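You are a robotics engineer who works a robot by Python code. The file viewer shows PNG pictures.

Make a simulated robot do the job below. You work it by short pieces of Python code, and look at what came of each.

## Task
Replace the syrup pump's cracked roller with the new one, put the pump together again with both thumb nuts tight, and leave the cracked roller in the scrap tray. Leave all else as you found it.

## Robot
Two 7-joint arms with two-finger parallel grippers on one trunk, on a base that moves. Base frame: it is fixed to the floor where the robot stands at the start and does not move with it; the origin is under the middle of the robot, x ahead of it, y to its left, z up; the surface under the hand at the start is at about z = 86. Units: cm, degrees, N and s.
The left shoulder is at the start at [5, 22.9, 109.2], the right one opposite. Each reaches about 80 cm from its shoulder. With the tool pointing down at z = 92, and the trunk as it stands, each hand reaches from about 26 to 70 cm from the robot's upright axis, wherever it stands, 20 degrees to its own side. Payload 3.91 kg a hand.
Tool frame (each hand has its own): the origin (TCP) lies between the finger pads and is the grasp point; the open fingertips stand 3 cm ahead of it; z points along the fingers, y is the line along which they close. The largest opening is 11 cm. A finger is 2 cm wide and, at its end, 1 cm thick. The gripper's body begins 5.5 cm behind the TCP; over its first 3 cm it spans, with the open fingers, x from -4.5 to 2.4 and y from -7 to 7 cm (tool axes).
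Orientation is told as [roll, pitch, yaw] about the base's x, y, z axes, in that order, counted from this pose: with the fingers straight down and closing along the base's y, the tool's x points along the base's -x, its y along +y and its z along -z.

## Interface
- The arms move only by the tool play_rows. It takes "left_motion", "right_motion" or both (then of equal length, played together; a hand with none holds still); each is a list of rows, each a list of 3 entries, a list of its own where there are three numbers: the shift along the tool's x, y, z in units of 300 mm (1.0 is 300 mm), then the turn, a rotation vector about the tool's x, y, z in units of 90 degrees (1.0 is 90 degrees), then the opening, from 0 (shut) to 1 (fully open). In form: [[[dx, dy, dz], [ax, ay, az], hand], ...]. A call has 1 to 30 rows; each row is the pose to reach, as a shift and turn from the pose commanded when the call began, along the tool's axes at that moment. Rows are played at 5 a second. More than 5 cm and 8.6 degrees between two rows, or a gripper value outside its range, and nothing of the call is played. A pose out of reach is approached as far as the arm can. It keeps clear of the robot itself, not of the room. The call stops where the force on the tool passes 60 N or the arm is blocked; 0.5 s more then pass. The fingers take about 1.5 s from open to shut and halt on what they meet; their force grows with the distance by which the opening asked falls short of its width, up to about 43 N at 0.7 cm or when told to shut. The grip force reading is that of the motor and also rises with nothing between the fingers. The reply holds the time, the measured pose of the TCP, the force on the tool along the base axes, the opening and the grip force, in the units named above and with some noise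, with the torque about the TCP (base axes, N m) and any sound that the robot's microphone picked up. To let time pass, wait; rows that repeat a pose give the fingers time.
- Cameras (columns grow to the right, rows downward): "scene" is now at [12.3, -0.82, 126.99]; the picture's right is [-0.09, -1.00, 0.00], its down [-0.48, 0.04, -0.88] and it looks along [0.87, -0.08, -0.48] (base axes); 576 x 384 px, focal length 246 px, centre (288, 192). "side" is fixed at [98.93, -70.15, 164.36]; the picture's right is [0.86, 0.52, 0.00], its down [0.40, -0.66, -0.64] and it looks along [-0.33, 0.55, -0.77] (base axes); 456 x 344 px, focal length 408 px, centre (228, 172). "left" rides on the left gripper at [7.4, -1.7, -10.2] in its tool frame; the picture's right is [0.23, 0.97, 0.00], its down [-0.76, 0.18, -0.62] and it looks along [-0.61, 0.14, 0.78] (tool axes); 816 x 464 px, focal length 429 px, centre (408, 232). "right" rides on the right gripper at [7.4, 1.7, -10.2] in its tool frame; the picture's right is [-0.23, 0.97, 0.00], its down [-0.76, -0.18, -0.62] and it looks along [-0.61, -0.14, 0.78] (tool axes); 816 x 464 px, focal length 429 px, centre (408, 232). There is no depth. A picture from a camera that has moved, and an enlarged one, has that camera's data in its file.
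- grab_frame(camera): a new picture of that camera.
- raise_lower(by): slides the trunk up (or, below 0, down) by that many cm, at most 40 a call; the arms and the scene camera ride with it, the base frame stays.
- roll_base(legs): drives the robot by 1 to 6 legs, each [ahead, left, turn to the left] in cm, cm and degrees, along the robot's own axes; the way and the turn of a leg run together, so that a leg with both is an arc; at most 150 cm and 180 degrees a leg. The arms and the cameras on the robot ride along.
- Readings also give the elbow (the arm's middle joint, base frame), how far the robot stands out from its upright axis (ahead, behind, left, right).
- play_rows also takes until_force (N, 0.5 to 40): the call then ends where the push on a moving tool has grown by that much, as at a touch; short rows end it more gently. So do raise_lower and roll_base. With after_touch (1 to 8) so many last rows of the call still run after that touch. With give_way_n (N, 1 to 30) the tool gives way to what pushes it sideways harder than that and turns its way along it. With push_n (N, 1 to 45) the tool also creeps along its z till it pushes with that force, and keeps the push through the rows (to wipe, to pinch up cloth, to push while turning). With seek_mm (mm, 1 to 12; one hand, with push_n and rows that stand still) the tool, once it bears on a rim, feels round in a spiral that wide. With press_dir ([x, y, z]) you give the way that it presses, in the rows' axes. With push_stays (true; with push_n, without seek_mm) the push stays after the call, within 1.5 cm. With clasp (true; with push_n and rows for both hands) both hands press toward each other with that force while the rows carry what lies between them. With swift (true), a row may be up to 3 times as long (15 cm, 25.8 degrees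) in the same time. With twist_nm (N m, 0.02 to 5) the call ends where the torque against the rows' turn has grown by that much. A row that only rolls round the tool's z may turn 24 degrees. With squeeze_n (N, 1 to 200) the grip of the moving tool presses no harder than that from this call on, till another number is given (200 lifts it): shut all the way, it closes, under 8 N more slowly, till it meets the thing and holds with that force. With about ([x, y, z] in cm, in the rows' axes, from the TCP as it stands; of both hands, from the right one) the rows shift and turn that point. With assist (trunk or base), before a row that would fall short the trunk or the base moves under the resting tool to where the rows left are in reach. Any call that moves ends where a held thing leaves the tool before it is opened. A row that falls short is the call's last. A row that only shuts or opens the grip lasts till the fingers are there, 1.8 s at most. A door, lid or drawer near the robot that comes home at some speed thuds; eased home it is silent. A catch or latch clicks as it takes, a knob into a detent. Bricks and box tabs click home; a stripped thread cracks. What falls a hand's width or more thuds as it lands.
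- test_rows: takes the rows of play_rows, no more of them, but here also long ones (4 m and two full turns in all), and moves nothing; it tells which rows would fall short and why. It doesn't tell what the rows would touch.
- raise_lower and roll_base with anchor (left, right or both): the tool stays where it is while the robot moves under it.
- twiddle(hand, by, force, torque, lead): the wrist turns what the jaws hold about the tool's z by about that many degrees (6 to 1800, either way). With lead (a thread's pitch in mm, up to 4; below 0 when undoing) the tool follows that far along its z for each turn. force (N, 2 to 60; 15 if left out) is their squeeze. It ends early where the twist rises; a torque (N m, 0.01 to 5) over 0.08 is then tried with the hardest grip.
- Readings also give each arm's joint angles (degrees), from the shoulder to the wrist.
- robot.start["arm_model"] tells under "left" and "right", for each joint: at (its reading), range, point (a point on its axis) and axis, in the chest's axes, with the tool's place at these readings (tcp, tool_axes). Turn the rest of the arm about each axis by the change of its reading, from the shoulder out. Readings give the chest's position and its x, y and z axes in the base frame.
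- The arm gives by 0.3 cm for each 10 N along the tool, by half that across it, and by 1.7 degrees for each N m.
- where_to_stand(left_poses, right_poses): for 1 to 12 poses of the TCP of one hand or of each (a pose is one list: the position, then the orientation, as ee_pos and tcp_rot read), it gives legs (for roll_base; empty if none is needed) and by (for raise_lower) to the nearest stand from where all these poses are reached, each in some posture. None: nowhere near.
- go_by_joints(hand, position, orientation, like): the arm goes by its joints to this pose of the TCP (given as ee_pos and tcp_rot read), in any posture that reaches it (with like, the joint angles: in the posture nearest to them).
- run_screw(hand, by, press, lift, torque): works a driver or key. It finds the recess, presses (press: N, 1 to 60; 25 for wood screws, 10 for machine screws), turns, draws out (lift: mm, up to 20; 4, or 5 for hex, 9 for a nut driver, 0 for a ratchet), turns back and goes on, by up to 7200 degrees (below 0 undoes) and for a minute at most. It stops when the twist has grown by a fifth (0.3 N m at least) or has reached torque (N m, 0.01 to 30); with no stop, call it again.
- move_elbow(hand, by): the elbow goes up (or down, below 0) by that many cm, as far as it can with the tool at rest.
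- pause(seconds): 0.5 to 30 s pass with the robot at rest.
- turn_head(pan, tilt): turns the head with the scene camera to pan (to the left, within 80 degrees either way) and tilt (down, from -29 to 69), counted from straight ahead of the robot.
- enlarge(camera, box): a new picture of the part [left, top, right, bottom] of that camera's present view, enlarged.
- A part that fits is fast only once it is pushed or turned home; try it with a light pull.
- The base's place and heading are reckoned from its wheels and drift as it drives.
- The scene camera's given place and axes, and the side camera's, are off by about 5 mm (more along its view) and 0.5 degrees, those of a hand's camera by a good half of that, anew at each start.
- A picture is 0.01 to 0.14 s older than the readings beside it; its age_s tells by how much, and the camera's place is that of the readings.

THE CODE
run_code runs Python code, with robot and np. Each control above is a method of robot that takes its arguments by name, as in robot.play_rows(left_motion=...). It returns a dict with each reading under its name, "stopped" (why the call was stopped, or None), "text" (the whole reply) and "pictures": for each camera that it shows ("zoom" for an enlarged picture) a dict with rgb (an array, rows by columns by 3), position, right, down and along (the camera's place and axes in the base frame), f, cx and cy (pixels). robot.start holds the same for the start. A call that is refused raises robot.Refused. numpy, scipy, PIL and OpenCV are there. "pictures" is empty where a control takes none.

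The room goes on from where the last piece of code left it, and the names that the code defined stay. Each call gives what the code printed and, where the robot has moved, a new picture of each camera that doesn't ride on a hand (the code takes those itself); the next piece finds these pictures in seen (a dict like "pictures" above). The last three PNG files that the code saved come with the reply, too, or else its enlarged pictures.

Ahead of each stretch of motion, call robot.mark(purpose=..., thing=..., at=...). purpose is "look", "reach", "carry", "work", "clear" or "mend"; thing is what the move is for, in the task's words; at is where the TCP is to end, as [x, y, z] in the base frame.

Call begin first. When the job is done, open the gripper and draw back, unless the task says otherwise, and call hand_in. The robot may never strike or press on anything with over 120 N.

Request:
begin()

```text
The code runs in /workdir/runs/start0.
t: 0.0
left_ee_pos: [45.62, 23.36, 109.25]
left_tcp_rot: [0.1, 0.0, 0.1]
left_force: [-0.7, 0.3, -0.4]
left_ft_torque: [0.01, -0.02, 0.03]
left_grip_width: 10.98
left_grip_force: 0.1
left_joint angles: [103.8, 45.0, -73.7, 92.8, -77.9, 115.2, -128.0]
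left_elbow: [27.57, 43.61, 114.98]
right_ee_pos: [39.46, -13.14, 111.96]
right_tcp_rot: [-0.1, -0.1, 0.0]
right_force: [-0.2, -0.6, -0.2]
right_ft_torque: [-0.01, -0.01, -0.04]
right_grip_width: 11.0
right_grip_force: 0.1
right_joint angles: [106.8, 33.6, -69.9, 100.8, -68.9, 115.2, -105.6]
right_elbow: [30.65, -38.44, 117.51]
trunk travel left (down, up): [-31.2, 19.1]
robot x, y, heading: [0.2, 0.03, 0.0]
stands out: [50.4, 29.5, 50.4, 45.3]
chest position: [0.05, -0.03, 109.03]
chest axes: [[1.0, 0.0, 0.0], [0.0, 1.0, 0.0], [0.0, 0.0, 1.0]]
head pan, tilt: [-5.0, 28.7]
at 0 s; pictures: scene, side
```

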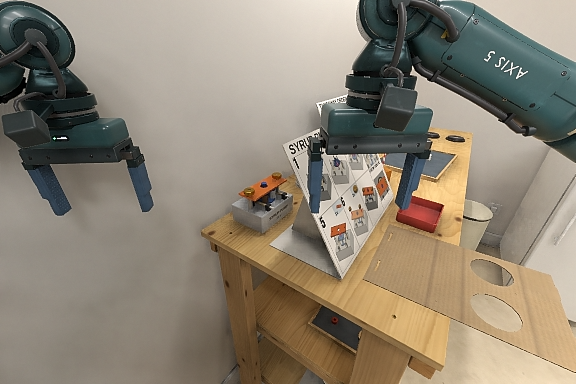

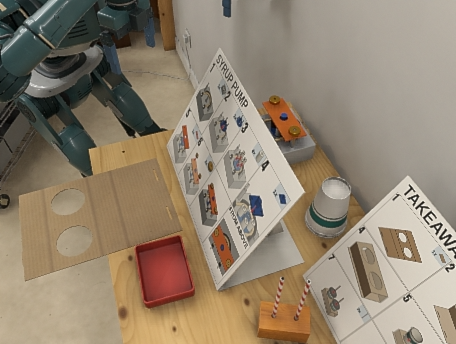

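```python
from PIL import Image
def sv(p,name):
    Image.fromarray(np.asarray(p['rgb']).astype(np.uint8)).save(name)
print(robot.start.keys())
r=robot.enlarge(camera='side',box=[160,40,320,290]); print(r['text']); sv(r['pictures']['zoom'],'a.png')
r=robot.enlarge(camera='scene',box=[215,160,315,240]); sv(r['pictures']['zoom'],'b.png')
r=robot.enlarge(camera='side',box=[245,85,335,175]); sv(r['pictures']['zoom'],'c.png')
print({k:v for k,v in r['pictures']['zoom'].items() if k!='rgb'}, r['pictures']['zoom']['rgb'].shape)
```

```text
dict_keys(['stopped', 'text', 't', 'left_ee_pos', 'left_tcp_rot', 'left_force', 'left_ft_torque', 'left_grip_width', 'left_grip_force', 'left_joint angles', 'left_elbow', 'right_ee_pos', 'right_tcp_rot', 'right_force', 'right_ft_torque', 'right_grip_width', 'right_grip_force', 'right_joint angles', 'right_elbow', 'trunk travel left (down, up)', 'robot x, y, heading', 'stands out', 'chest position', 'chest axes', 'head pan, tilt', 'pictures', 'arm_model'])
1.38 times; it has an f, cx and cy of its own
{'position': array([ 98.93, -70.15, 164.36]), 'right': array([0.8557, 0.5175, 0.    ]), 'down': array([ 0.3975, -0.6573, -0.6402]), 'along': array([-0.3313,  0.5478, -0.7682]), 'f': 1561.2, 'cx': -9.0, 'cy': 332.5, 'age_s': 0.021} (344, 456, 3)
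at 0 s; pictures: a.png, b.png, c.png
```

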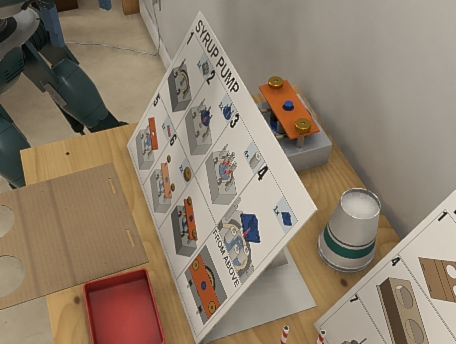

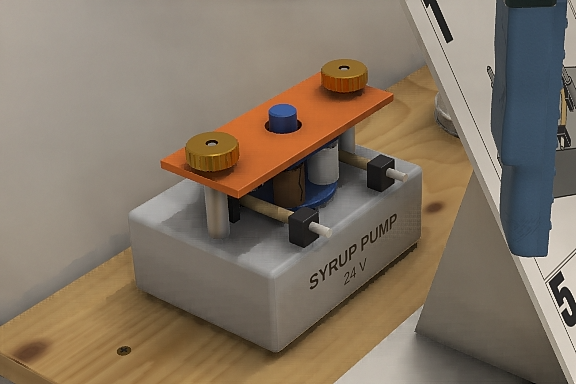

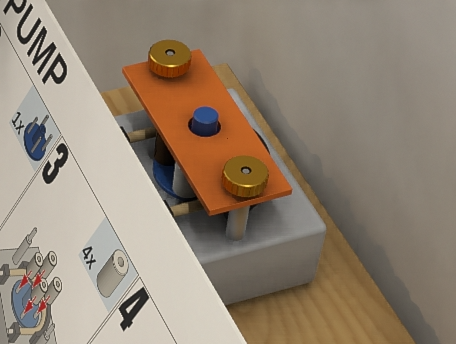

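```python
import cv2
def mosaic(cam,box,nx,ny):
    l,t,rr,b=box
    rows=[]
    for j in range(ny):
        row=[]
        for i in range(nx):
            bx=[l+(rr-l)*i/nx,t+(b-t)*j/ny,l+(rr-l)*(i+1)/nx,t+(b-t)*(j+1)/ny]
            p=robot.enlarge(camera=cam,box=bx)['pictures']['zoom']
            row.append(np.asarray(p['rgb']))
        rows.append(np.hstack(row))
    return np.vstack(rows).astype(np.uint8)
m=mosaic('side',[160,40,312,326.7],2,5)
print(m.shape)
s=6
src=np.float32([[219-160,48-40],[305-160,192-40],[220-160,291-40],[166-160,148-40]])*s
H=cv2.getPerspectiveTransform(src,np.float32([[0,0],[1400,0],[1400,1000],[0,1000]]))
Image.fromarray(cv2.warpPerspective(m,H,(1400,1000))).save('a.png')
r=robot.enlarge(camera='scene',box=[290,290,386,354]); sv(r['pictures']['zoom'],'b.png')
Image.fromarray(mosaic('scene',[192,100,576,384],2,2)).save('c.png')
```

```text
(1720, 912, 3)
at 0 s; pictures: a.png, b.png, c.png
```

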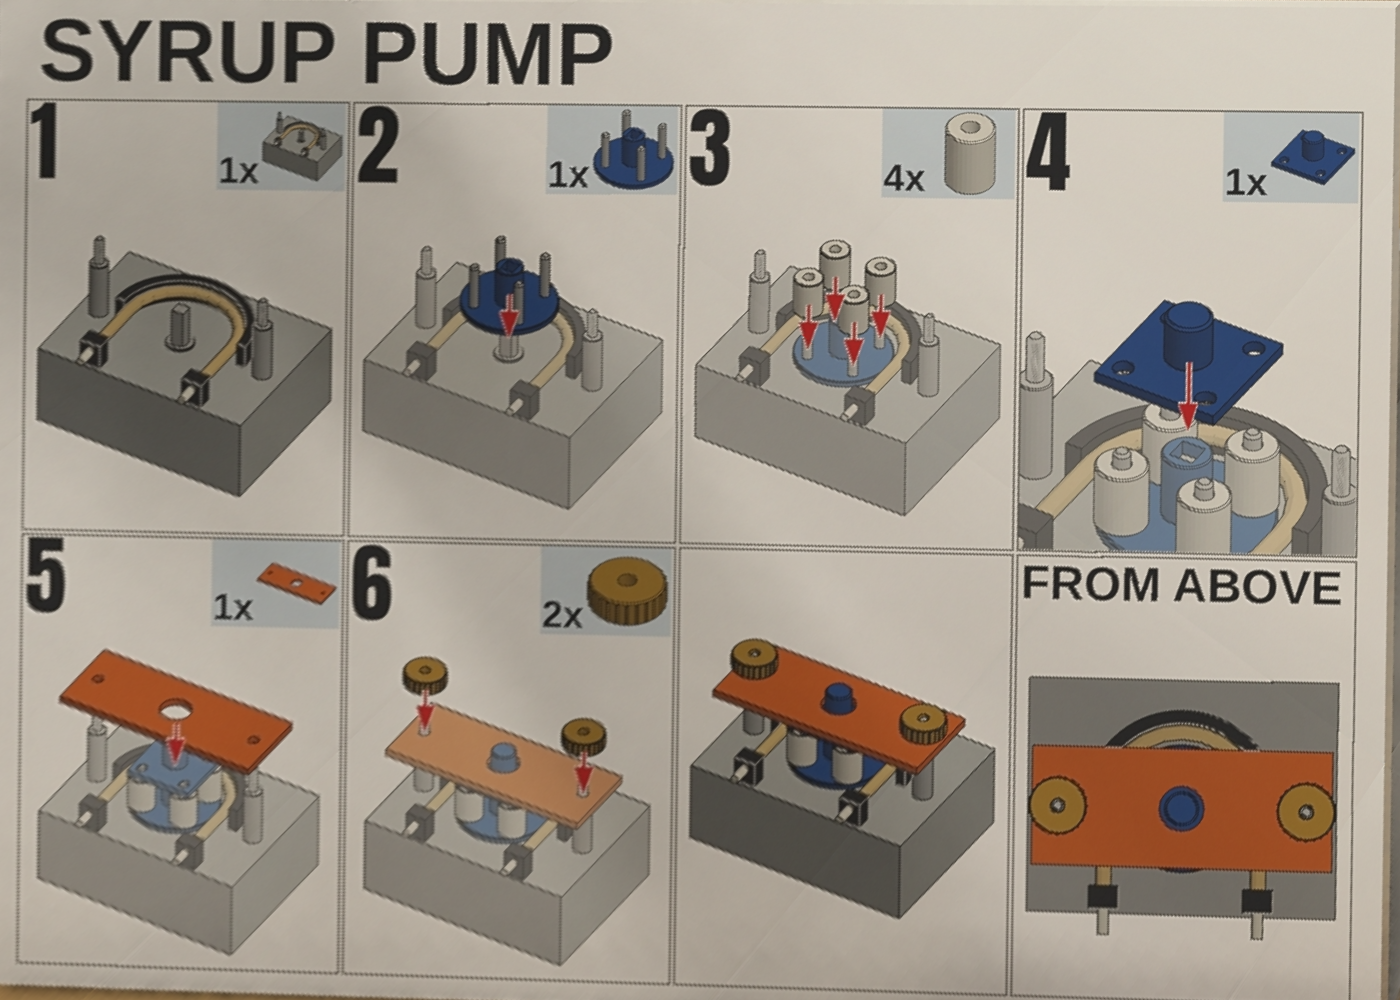

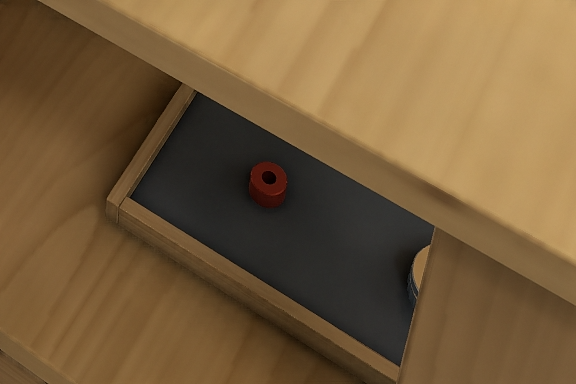

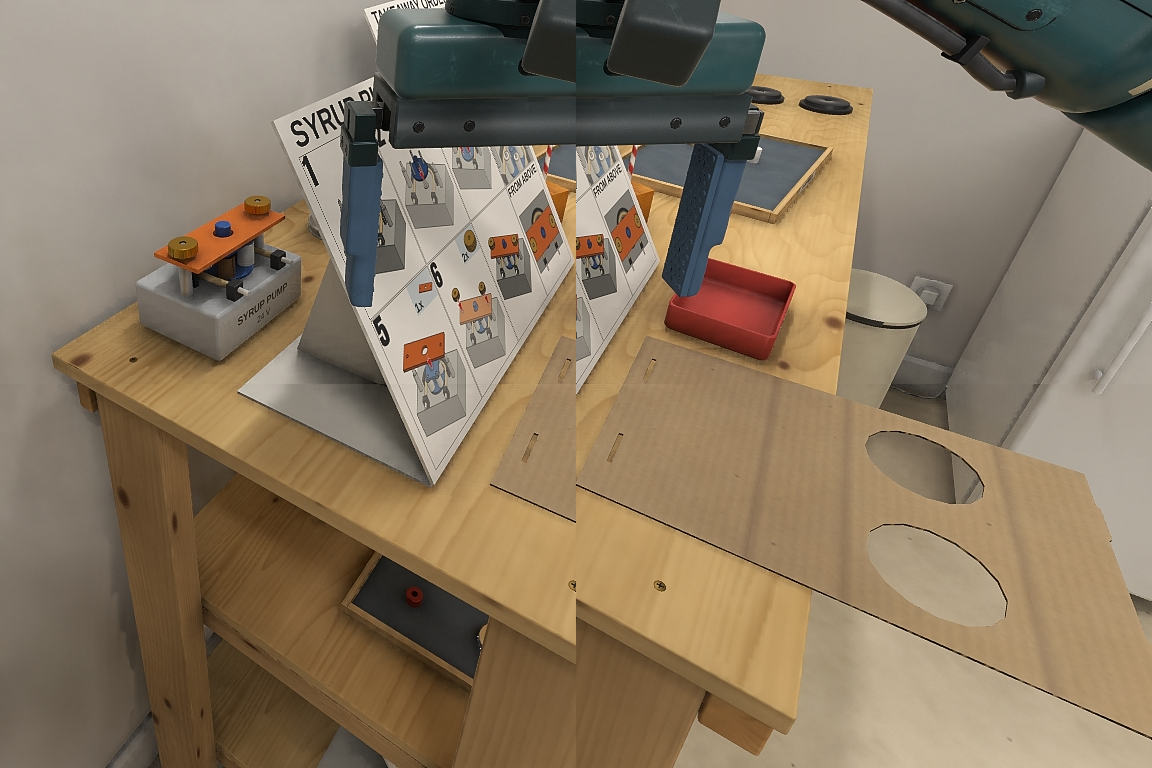

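```python
r=robot.enlarge(camera='scene',box=[380,125,476,189]); sv(r['pictures']['zoom'],'a.png')
r=robot.grab_frame(camera='left'); L0=r['pictures']['left']; sv(L0,'b.png')
r=robot.grab_frame(camera='right'); R0=r['pictures']['right']; sv(R0,'c.png')
print(robot.start['arm_model'])
```

```text
{'left': {'at': [103.79, 44.99, -73.7, 92.8, -77.88, 115.16, -127.97], 'range': [[-66.0, 170.0], [-23.0, 147.0], [-147.0, 147.0], [2.0, 144.0], [-164.0, 164.0], [-115.0, 115.0], [-172.0, 172.0]], 'point': [[5.0, 16.46, 0.0], [5.0, 22.9, 0.0], [11.39, 29.47, 1.57], [27.48, 43.46, 6.09], [34.26, 37.96, 10.56], [45.64, 23.43, 19.24], [45.64, 23.43, 13.74]], 'axis': [[0.0, -1.0, 0.0], [-0.2384, 0.0, 0.9712], [-0.6869, -0.707, -0.1686], [0.4214, -0.1985, -0.8849], [-0.5579, 0.7125, -0.4255], [0.7875, 0.6164, -0.0004], [0.0001, 0.0006, 1.0]], 'slides': [False, False, False, False, False, False, False], 'tcp': [45.64, 23.42, 0.24], 'tool_axes': [[-1.0, -0.0014, 0.0001], [-0.0014, 1.0, -0.0006], [-0.0001, -0.0006, -1.0]]}, 'right': {'at': [106.78, 33.6, -69.94, 100.75, -68.9, 115.16, -105.57], 'range': [[-66.0, 170.0], [-23.0, 147.0], [-147.0, 147.0], [2.0, 144.0], [-164.0, 164.0], [-115.0, 115.0], [-172.0, 172.0]], 'point': [[5.0, -16.46, 0.0], [5.0, -22.9, 0.0], [12.42, -28.05, 2.24], [30.52, -38.49, 8.41], [34.57, -30.91, 13.14], [39.52, -13.13, 21.82], [39.52, -13.13, 16.32]], 'axis': [[0.0, -1.0, 0.0], [0.2887, 0.0, -0.9574], [0.7975, -0.5534, 0.2405], [-0.4529, -0.2857, 0.8446], [0.2429, 0.8719, 0.4252], [-0.9634, 0.2682, 0.0003], [-0.0003, 0.0001, -1.0]], 'slides': [False, False, False, False, False, False, False], 'tcp': [39.51, -13.13, 2.82], 'tool_axes': [[-1.0, -0.0002, 0.0003], [-0.0002, 1.0, 0.0001], [-0.0003, 0.0001, -1.0]]}}
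at 0 s; pictures: a.png, b.png, c.png
```

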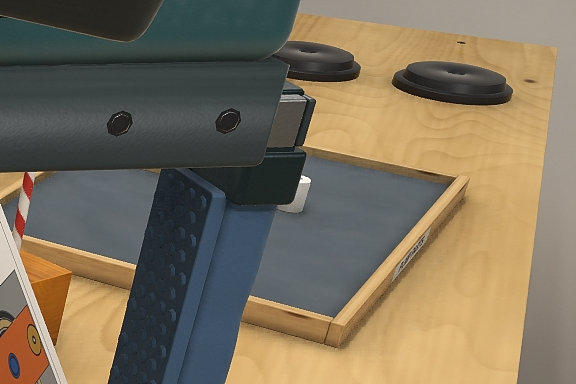

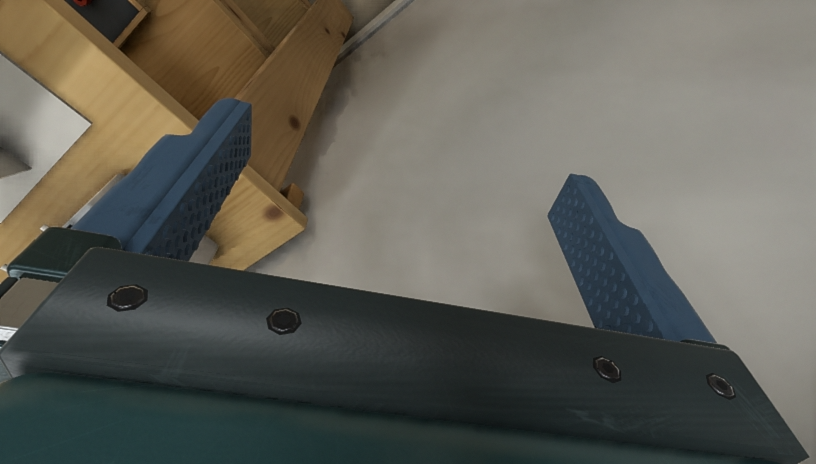

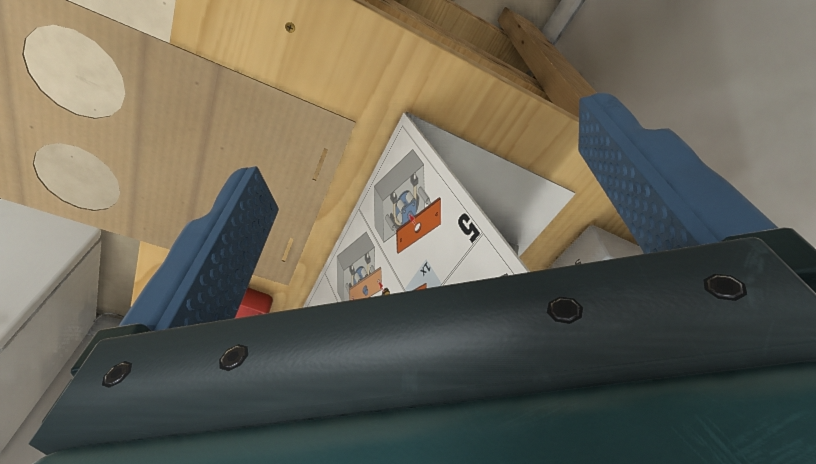

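```python
from scipy.spatial.transform import Rotation as Rot
np.set_printoptions(precision=2,suppress=True,linewidth=150)
def ray(p,u,v):
    d=np.array(p['along'])+np.array(p['right'])*(u-p['cx'])/p['f']+np.array(p['down'])*(v-p['cy'])/p['f']
    return np.array(p['position'],float),d/np.linalg.norm(d)
def onz(p,u,v,z):
    o,d=ray(p,u,v); return o+d*(z-o[2])/d[2]
def proj(p,X):
    d=np.array(X,float)-np.array(p['position']); a=d@np.array(p['along'])
    return np.stack([p['cx']+p['f']*(d@np.array(p['right']))/a,p['cy']+p['f']*(d@np.array(p['down']))/a],-1)
def tri(*obs):
    A=np.zeros((3,3));b=np.zeros(3);rs=[]
    for p,u,v in obs:
        o,d=ray(p,u,v);M=np.eye(3)-np.outer(d,d);A+=M;b+=M@o;rs.append((o,M))
    X=np.linalg.solve(A,b)
    return X,np.array([np.linalg.norm(M@(X-o)) for o,M in rs])
S0=robot.start['pictures']['scene'];D0=robot.start['pictures']['side']
zs=robot.enlarge(camera='scene',box=[215,160,315,240])['pictures']['zoom']
zd=robot.enlarge(camera='side',box=[245,85,335,175])['pictures']['zoom']
print('nutA',tri((zs,211.5,142),(zd,170,52)))
print('nutB',tri((zs,344,67.5),(zd,246,170)))
print('knob',tri((zs,283,110),(zd,205.5,114)))
print('cover corners',tri((zs,161,162),(zd,199,49)),tri((zs,238,192),(zd,123,68)),tri((zs,392,94),(zd,210,212)))
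print('card top near',tri((S0,282,145),(D0,219,48)))
print('card bottom near',tri((S0,342,280),(R0,404,114)))
print('table corner',tri((S0,201,233),(L0,307,222)))
print('foot corner',tri((S0,270,244),(L0,91,124),(R0,575,193)))
for n,u,v in [('tl',201,233),('tr',443,368),('far r',472,133),('back edge',232,211),('red',420,215),('roller',429,159),('foot',270,244),('cb',363,279),('cb2',390,225),('cb3',551,275)]:
    print(n,onz(S0,u,v,86))
for n,u,v in [('card far bottom',220,291),('foot far',304,262),('cup',326,225),('red',165,275),('tabedge',345,180),('straw',285,330),('tc',89,148)]:
    print(n,onz(D0,u,v,86))
print('back edge',onz(zd,232,66,86),onz(zd,415,343,86))
```

```text
nutA (array([67.8 ,  4.13, 97.61]), array([0.12, 0.12]))
nutB (array([76.77, -3.28, 97.56]), array([0.11, 0.11]))
knob (array([72.25,  0.4 , 97.14]), array([0.09, 0.09]))
cover corners (array([68.63,  7.01, 96.12]), array([0.07, 0.07])) (array([65.15,  2.77, 96.05]), array([0.1, 0.1])) (array([75.95, -6.14, 96.03]), array([0.17, 0.17]))
card top near (array([ 56.48,  -3.66, 112.66]), array([0.12, 0.12]))
card bottom near (array([ 46.98, -15.22,  86.61]), array([0.15, 0.15]))
table corner (array([65.53, 17.66, 86.33]), array([0.26, 0.26]))
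foot corner (array([59.1 , -0.54, 86.51]), array([0.4 , 0.17, 0.31]))
tl [66.32 17.72 86.  ]
tr [ 29.92 -25.79  86.  ]
far r [ 153.06 -127.79   86.  ]
back edge [76.46 10.69 86.  ]
red [ 69.38 -45.18  86.  ]
roller [112.93 -74.93  86.  ]
foot [60.3  -0.49 86.  ]
cb [ 47.46 -19.8   86.  ]
cb2 [ 65.36 -34.07  86.  ]
cb3 [ 44.99 -60.45  86.  ]
card far bottom [ 79.87 -41.74  86.  ]
foot far [ 91.65 -27.12  86.  ]
cup [ 92.08 -16.15  86.  ]
red [ 68.33 -44.67  86.  ]
tabedge [91.06 -1.58 86.  ]
straw [ 94.44 -41.93  86.  ]
tc [ 29.66 -26.14  86.  ]
back edge [67.17 17.84 86.  ] [89.17 -0.78 86.  ]
at 0 s; pictures: 023_zoom.png, 024_zoom.png
```

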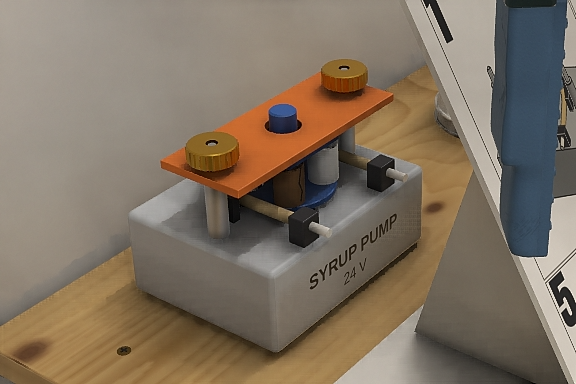

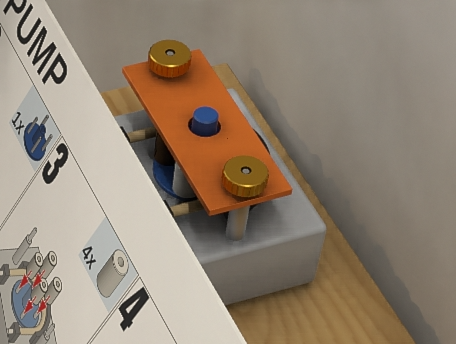

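```python
TH=np.radians(-39.7);O=np.array([65.8,17.7,0]);U=np.array([np.cos(TH),np.sin(TH),0]);V=np.array([-np.sin(TH),np.cos(TH),0]);Z=np.array([0,0,1.])
def T(X): X=np.array(X,float)-O; return np.array([X@U,X@V,X[2]])
def B(u,v,z): return O+u*U+v*V+z*Z
za=robot.enlarge(camera='left',box=[290,0,450,91])['pictures']['zoom'];sv(za,'a.png')
zb=robot.enlarge(camera='side',box=[0,0,250,189])['pictures']['zoom'];
Image.fromarray(mosaic('side',[0,0,456,344],3,3)).save('b.png')
Image.fromarray(mosaic('scene',[0,0,576,384],3,3)).save('c.png')
```

```text
at 0 s; pictures: a.png, b.png, c.png
```

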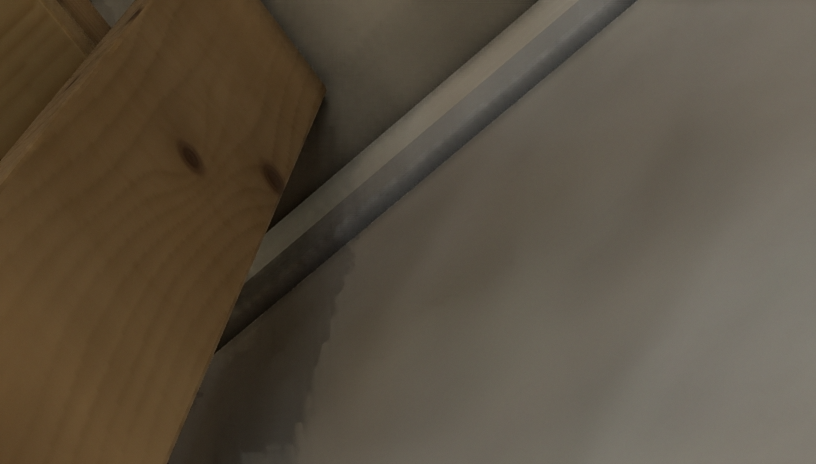

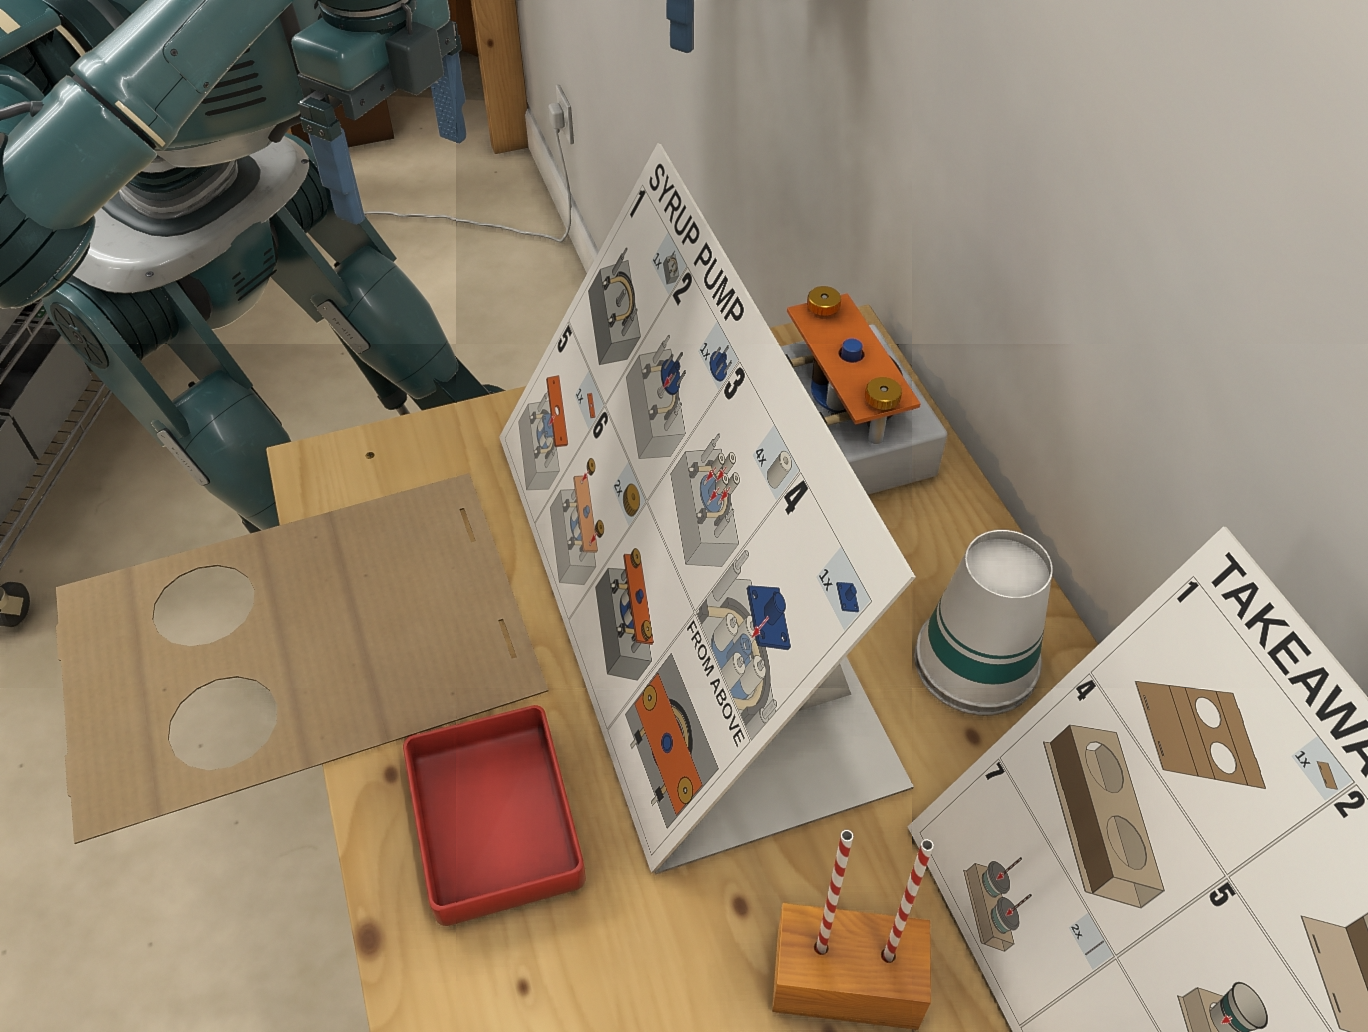

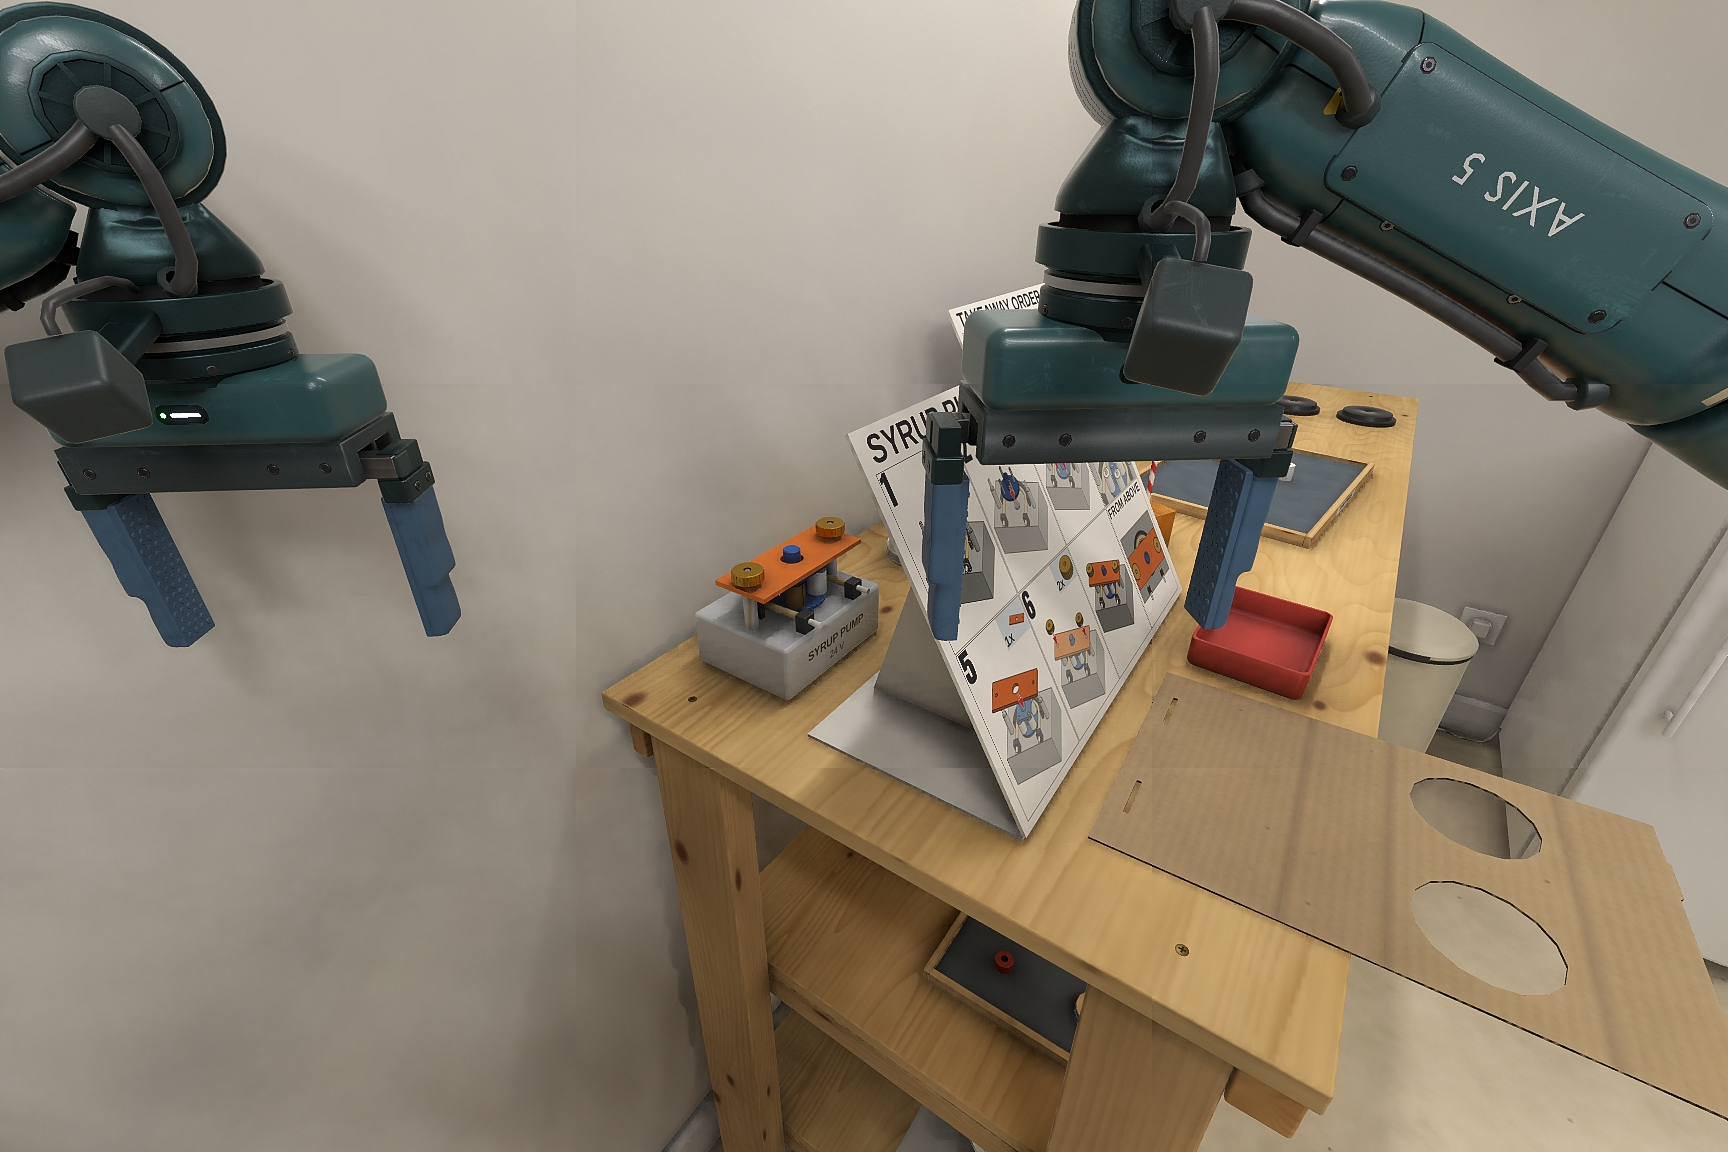

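```python
print('skirting floor',T(onz(za,268,231,0)),T(onz(za,537,0,0)),'top',T(onz(za,636,0,9)),T(onz(za,216,352,9)))
print('side skirting',T(onz(D0,528/3,150/3,0)),T(onz(D0,585/3,272/3,0)))
print('cable',T(onz(D0,560/3,240/3,0)),T(onz(D0,370/3,213/3,0)))
print('trolley wheel',T(onz(D0,10/3,620/3,0)))
print('cardboard',[T(onz(D0,a/3,b/3,86.2)) for a,b in [(57,587),(75,842),(548,690),(471,476)]])
print('red tray',[T(onz(D0,a/3,b/3,89)) for a,b in [(404,738),(543,705),(583,872),(438,912)]])
print('robot',T([0,0,0]),'left hand',T([45.6,23.4,109]),'elbow',T([27.6,43.6,115]))
print('foot',onz(D0,505/3,390/3,3))
print('far corner',T(onz(S0,1498/3,740/3,0)),T(onz(S0,1700/3,960/3,0)))
robot.mark(purpose='look',thing='way to the new roller',at=[39.46,-13.14,111.96])
r=robot.turn_head(pan=-72,tilt=38);print(r['text'])
```

```text
skirting floor [9.61 0.59 0.  ] [-8.16  0.58  0.  ] top [-12.9    2.15   9.  ] [13.05  2.12  9.  ]
side skirting [-164.3     0.51    0.  ] [-117.4     0.69    0.  ]
cable [-129.48   -1.4     0.  ] [-152.37  -38.33    0.  ]
trolley wheel [ -62.97 -112.59    0.  ]
cardboard [array([ 10.71, -74.39,  86.2 ]), array([ 33.75, -73.63,  86.2 ]), array([ 32.64, -40.13,  86.2 ]), array([  9.91, -40.8 ,  86.2 ])]
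red tray [array([ 34.88, -50.83,  89.  ]), array([ 35.48, -41.01,  89.  ]), array([ 48.35, -41.78,  89.  ]), array([ 47.9 , -51.16,  89.  ])]
robot [-39.32 -55.65   0.  ] left hand [-19.18  -8.52 109.  ] elbow [-45.94  -4.47 115.  ]
foot [-15.28  53.86   3.  ]
far corner [182.02 -99.01  -0.  ] [ 128.11 -126.47    0.  ]
t: 1.8
left_ee_pos: [45.62, 23.36, 109.25]
left_tcp_rot: [0.1, 0.0, 0.1]
left_force: [-0.1, 0.0, 0.6]
left_ft_torque: [-0.01, -0.01, -0.01]
left_grip_width: 10.98
left_grip_force: 0.1
left_joint angles: [103.8, 45.0, -73.7, 92.8, -77.9, 115.2, -128.0]
left_elbow: [27.57, 43.61, 114.98]
right_ee_pos: [39.46, -13.13, 111.96]
right_tcp_rot: [-0.1, -0.1, 0.0]
right_force: [-0.7, -1.1, 0.3]
right_ft_torque: [-0.01, 0.0, 0.01]
right_grip_width: 11.0
right_grip_force: 0.0
right_joint angles: [106.8, 33.6, -69.9, 100.8, -68.9, 115.2, -105.6]
right_elbow: [30.65, -38.44, 117.51]
trunk travel left (down, up): [-31.2, 19.1]
robot x, y, heading: [0.2, 0.03, 0.0]
stands out: [50.4, 29.5, 50.4, 45.3]
chest position: [0.05, -0.03, 109.03]
chest axes: [[1.0, 0.0, 0.0], [0.0, 1.0, 0.0], [0.0, 0.0, 1.0]]
head pan, tilt: [-72.0, 38.0]
at 2 s; pictures: scene, side
```

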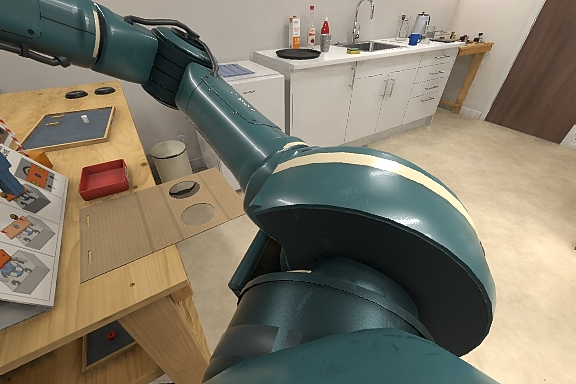

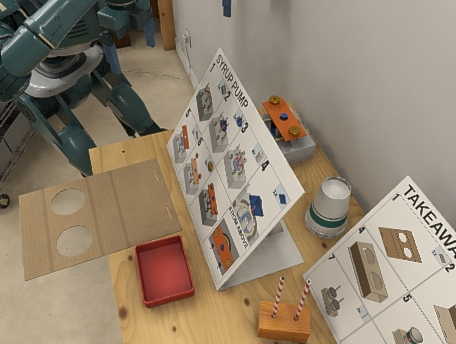

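```python
S1=seen['scene']
z1=robot.enlarge(camera='scene',box=[24,96,120,160])['pictures']['zoom'];sv(z1,'a.png')
Image.fromarray(mosaic('scene',[0,0,576,384],3,3)).save('c.png')
z2=robot.enlarge(camera='side',box=[0,90,160,220])['pictures']['zoom'];sv(z2,'b.png')
for n,u,v in [('fridge',237,190),('cab',345,143),('cab2',430,125),('bin',175,185),('r',575,245)]:
    print(n,T(onz(S1,u,v,0)))
print('roller',T(onz(S1,85,122,87)))
for yaw in [0,-40,50,-130]:
    print(yaw,robot.where_to_stand(left_poses=[[76.8,-3.3,99,0,0,yaw],[76.8,-3.3,104,0,0,yaw]])['text'])
    print(yaw,robot.where_to_stand(right_poses=[[76.8,-3.3,99,0,0,yaw],[76.8,-3.3,104,0,0,yaw]])['text'])
```

```text
fridge [ 131.37 -109.66    0.  ]
cab [ 147.23 -245.45    0.  ]
cab2 [ 126.73 -371.54    0.  ]
bin [166.5  -67.32  -0.  ]
r [ -40.84 -272.19    0.  ]
roller [ 94.07 -40.45  87.  ]
0 legs: [[7.5, -7.5, 0.0], [0.0, 0.0, -60.0]]
by: 0.0
0 legs: [[15.0, 7.5, 0.0], [0.0, 0.0, 30.0]]
by: 0.0
-40 legs: [[7.5, -7.5, 0.0], [0.0, 0.0, -60.0]]
by: 0.0
-40 legs: [[15.0, 7.5, 0.0], [0.0, 0.0, 30.0]]
by: 0.0
50 legs: [[7.5, -7.5, 0.0], [0.0, 0.0, -60.0]]
by: 0.0
50 legs: [[15.0, 7.5, 0.0], [0.0, 0.0, 30.0]]
by: 0.0
-130 legs: [[7.5, -7.5, 0.0], [0.0, 0.0, -60.0]]
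by: 0.0
-130 legs: [[15.0, 7.5, 0.0], [0.0, 0.0, 30.0]]
by: 0.0
at 2 s; pictures: scene, side, a.png, c.png, b.png
```

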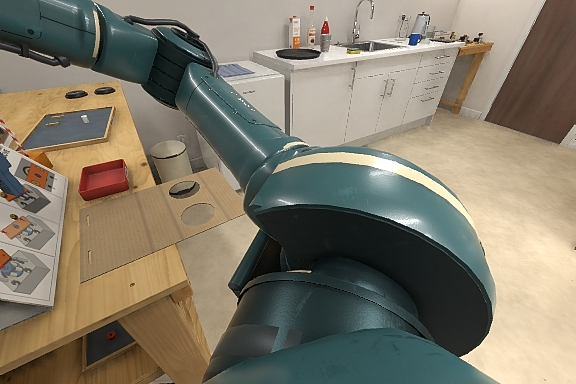

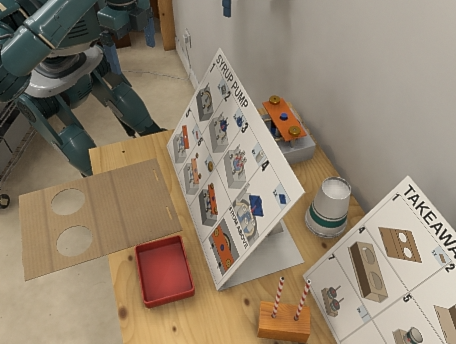

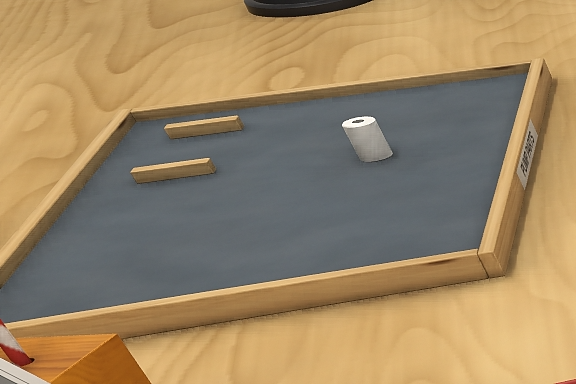

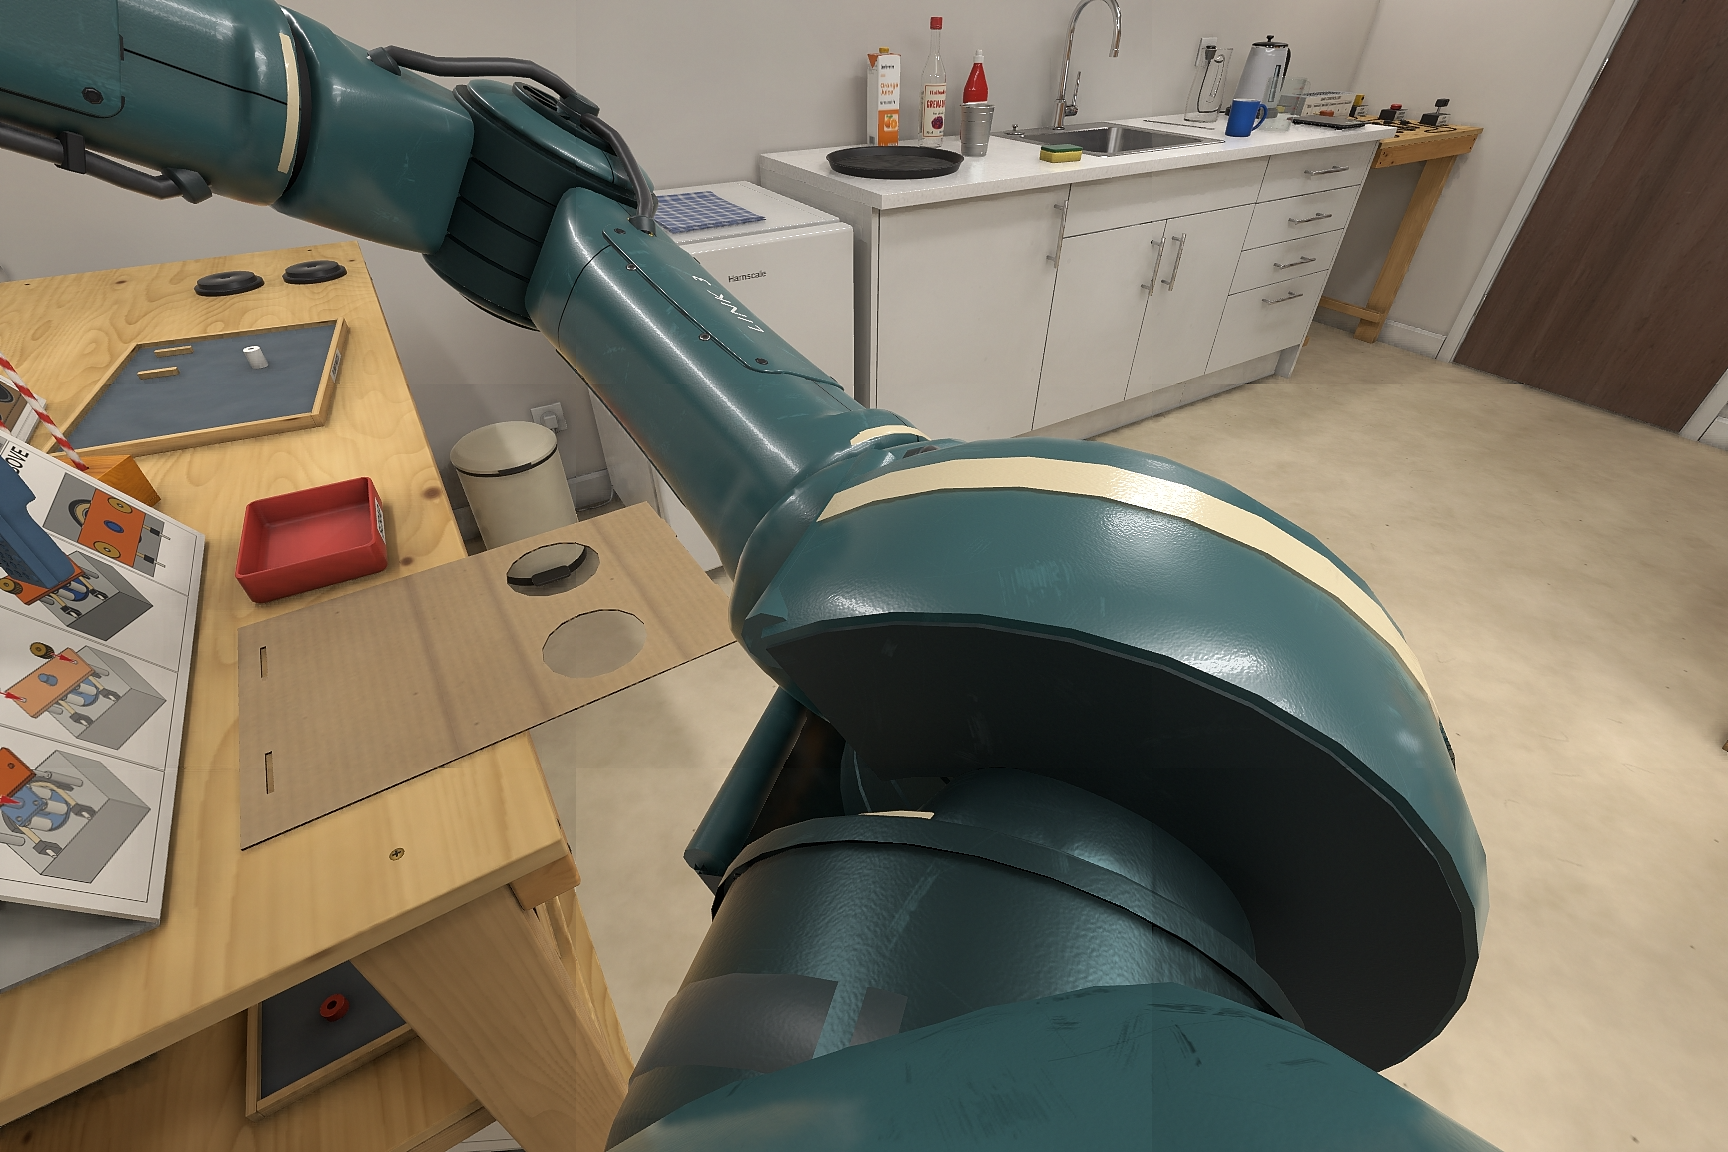

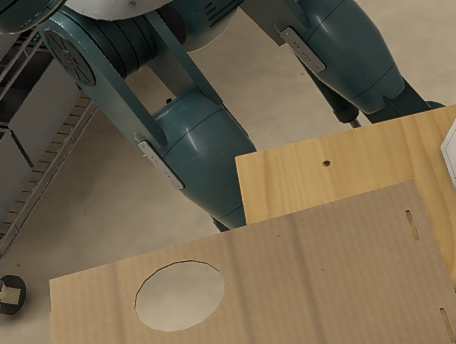

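```python
AM=robot.start['arm_model']
def fk(side,q):
    m=AM[side];R=np.eye(3);t=np.zeros(3);pts=[]
    for i in range(7):
        p=np.array(m['point'][i]);a=np.array(m['axis'][i]);a=a/np.linalg.norm(a)
        pts.append(R@p+t)
        Ri=Rot.from_rotvec(a*np.radians(q[i]-m['at'][i])).as_matrix()
        t=R@(p-Ri@p)+t;R=R@Ri
    return R@np.array(m['tcp'])+t,R@np.array(m['tool_axes']).T,np.array(pts)
m=mosaic('side',[0,20,180,179],2,2)
img=mosaic('side',[0,20,212.1,180],3,3).copy()
s=img.shape[0]/160
for y,c in [(-11,(255,0,0)),(11,(0,0,255))]:
    for x in [0,10,20,30]:
        for z in [30,40,50,60,70]:
            uv=(proj(D0,[x,y,z])-[0,20])*s
            cv2.circle(img,tuple(int(a) for a in uv),3,c,-1);cv2.putText(img,f'{x},{z}',tuple(int(a)+3 for a in uv),0,0.45,c,1)
Image.fromarray(img).save('a.png')
r=robot.test_rows(left_motion=[[[0.2,-0.3,0],[0,0,0],1]]);print(r)
```

```text
{'stopped': None, 'text': 'every row is in reach', 'every row is in reach': '', 'pictures': {}}
at 2 s; pictures: scene, side, a.png
```

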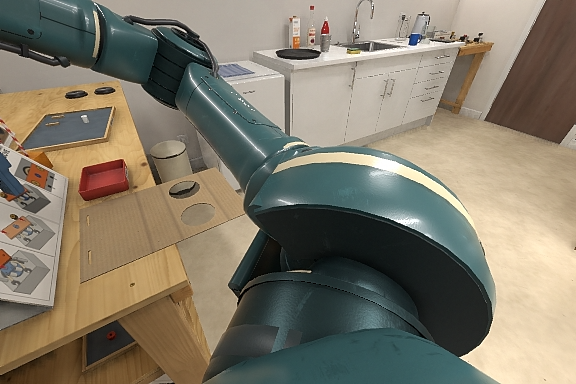

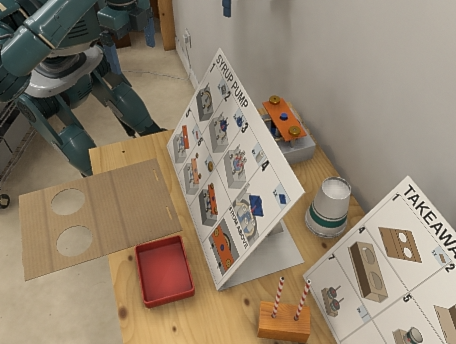

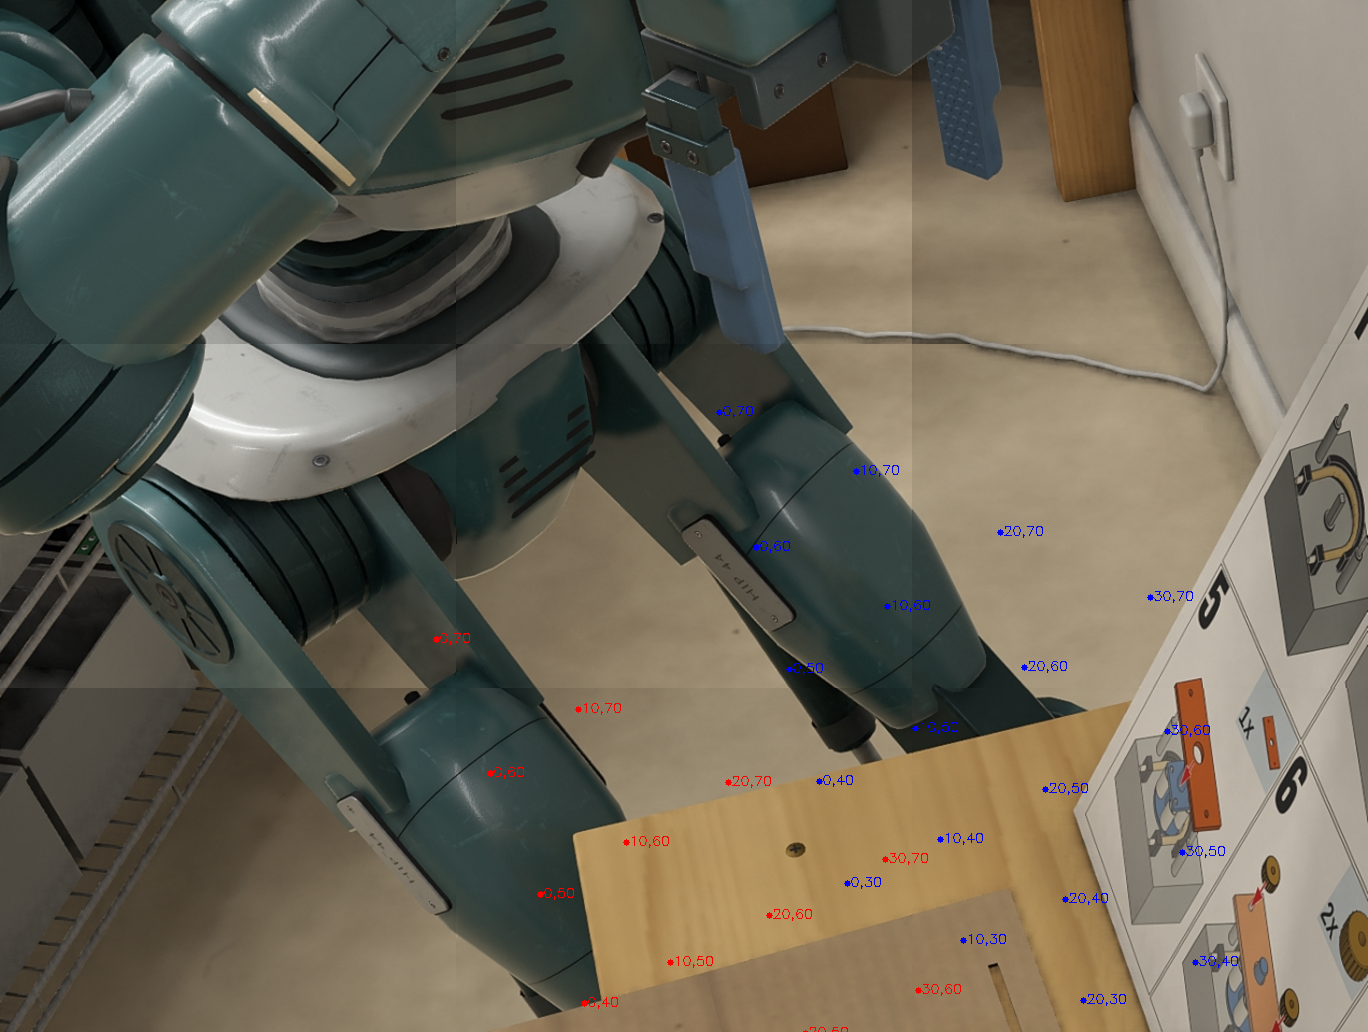

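```python
def mir(p):
    q=dict(p);M=np.array([1,-1,1])
    for k in['position','right','down','along']:q[k]=np.array(p[k])*M
    return q
f=lambda a,b:(a/s,b/s+20)
print(tri((D0,*f(725,440)),(mir(D0),*f(413,697))))
print(tri((D0,*f(655,217)),(mir(D0),*f(321,461))))
def ony(p,u,v,y):
    o,d=ray(p,u,v); return o+d*(y-o[1])/d[1]
for y in [12,14,16,18,20]:print(y,ony(D0,*f(940,690),y),ony(D0,*f(1088,708),y))
for hd,u0,v0 in [(-22,-31,-59),(-30,-31,-58)]:
    print(B(u0,v0,0),hd-39.7)
# camera housing in the first scene picture
def onx(p,u,v,x):
    o,d=ray(p,u,v); return o+d*(x-o[0])/d[0]
Sl=dict(S0);Sl['position']=np.array(S0['position'])-[45.62,23.36,109.25]
Sr=dict(S0);Sr['position']=np.array(S0['position'])-[39.46,-13.14,111.96]
for a,b in [((1160,262),(100,333)),((1250,272),(5,345)),((1125,365),(150,420)),((1205,393),(55,440))]:
    print(tri((Sr,a[0]/3,a[1]/3),(mir(Sl),b[0]/3,b[1]/3)))
```

```text
(array([-1.91, 12.45, 66.18]), array([0.08, 0.08]))
(array([-2.05, 11.92, 81.6 ]), array([0.03, 0.03]))
12 [11.78 12.   53.3 ] [23.46 12.   57.68]
14 [ 9.66 14.   50.59] [21.62 14.   55.09]
16 [ 7.54 16.   47.89] [19.79 16.   52.49]
18 [ 5.42 18.   45.19] [17.95 18.   49.89]
20 [ 3.29 20.   42.48] [16.11 20.   47.29]
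[ 4.26 -7.89  0.  ] -61.7
[ 4.9  -7.12  0.  ] -69.7
(array([-8.67,  3.51, 13.36]), array([0.21, 0.21]))
(array([-9.87,  1.9 , 13.26]), array([0.22, 0.22]))
(array([-9.39,  4.31, 11.  ]), array([0.11, 0.11]))
(array([-11.48,   3.31,  10.95]), array([0.22, 0.22]))
at 2 s; pictures: none, as the robot has not moved
```

```python
def brief(r,side='left'):
    e=T(r[side+'_elbow'])
    print('t',r['t'],'stop',r['stopped'],'| pos',r[side+'_ee_pos'],'T',T(r[side+'_ee_pos']),'rot',r[side+'_tcp_rot'],'F',r[side+'_force'],'M',r[side+'_ft_torque'],'w',r[side+'_grip_width'],'gf',r[side+'_grip_force'],'\n   q',r[side+'_joint angles'],'elbowT',e,'chest',r['chest position'],'base',r['robot x, y, heading'])
    known=set(robot.start.keys())
    for k in r:
        if k not in known: print('   ',k,':',r[k])
robot.mark(purpose='reach',thing='syrup pump',at=list(B(20,-54.5,121)))
r=robot.raise_lower(by=12);brief(r)
r=robot.roll_base(legs=[[0,-6,0],[4.7,0.5,-61.7]]);brief(r);print(r['stands out'])
r=robot.turn_head(pan=55,tilt=38);brief(r)
```

```text
t 3.9 stop None | pos [45.68, 23.39, 121.21] T [-19.11  -8.47 121.21] rot [0.1, 0.0, 0.1] F [-0.5, 0.7, 0.1] M [0.01, -0.02, -0.01] w 10.98 gf 0.2 
   q [103.6, 45.1, -73.7, 92.9, -78.0, 115.0, -128.0] elbowT [-45.91  -4.65 127.18] chest [-0.03, -0.05, 121.17] base [0.2, 0.03, 0.0]
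t 8.0 stop None | pos [46.62, -36.45, 121.37] T [ 19.83 -53.91 121.37] rot [0.0, 0.0, -61.0] F [0.0, 0.3, -0.6] M [0.03, 0.02, 0.03] w 10.98 gf 0.1 
   q [103.7, 45.0, -73.7, 92.9, -77.9, 115.1, -128.0] elbowT [ 10.24 -28.62 127.33] chest [4.08, -7.71, 121.13] base [4.26, -8.18, -61.1]
[50.4, 29.5, 50.4, 45.3]
t 10.5 stop None | pos [46.62, -36.45, 121.37] T [ 19.83 -53.91 121.37] rot [0.0, 0.0, -61.0] F [0.1, 1.2, -0.7] M [0.0, 0.02, 0.0] w 10.98 gf 0.1 
   q [103.7, 45.0, -73.7, 92.9, -77.9, 115.1, -128.0] elbowT [ 10.24 -28.62 127.33] chest [4.08, -7.7, 121.13] base [4.26, -8.18, -61.1]
at 10 s; pictures: scene, side
```

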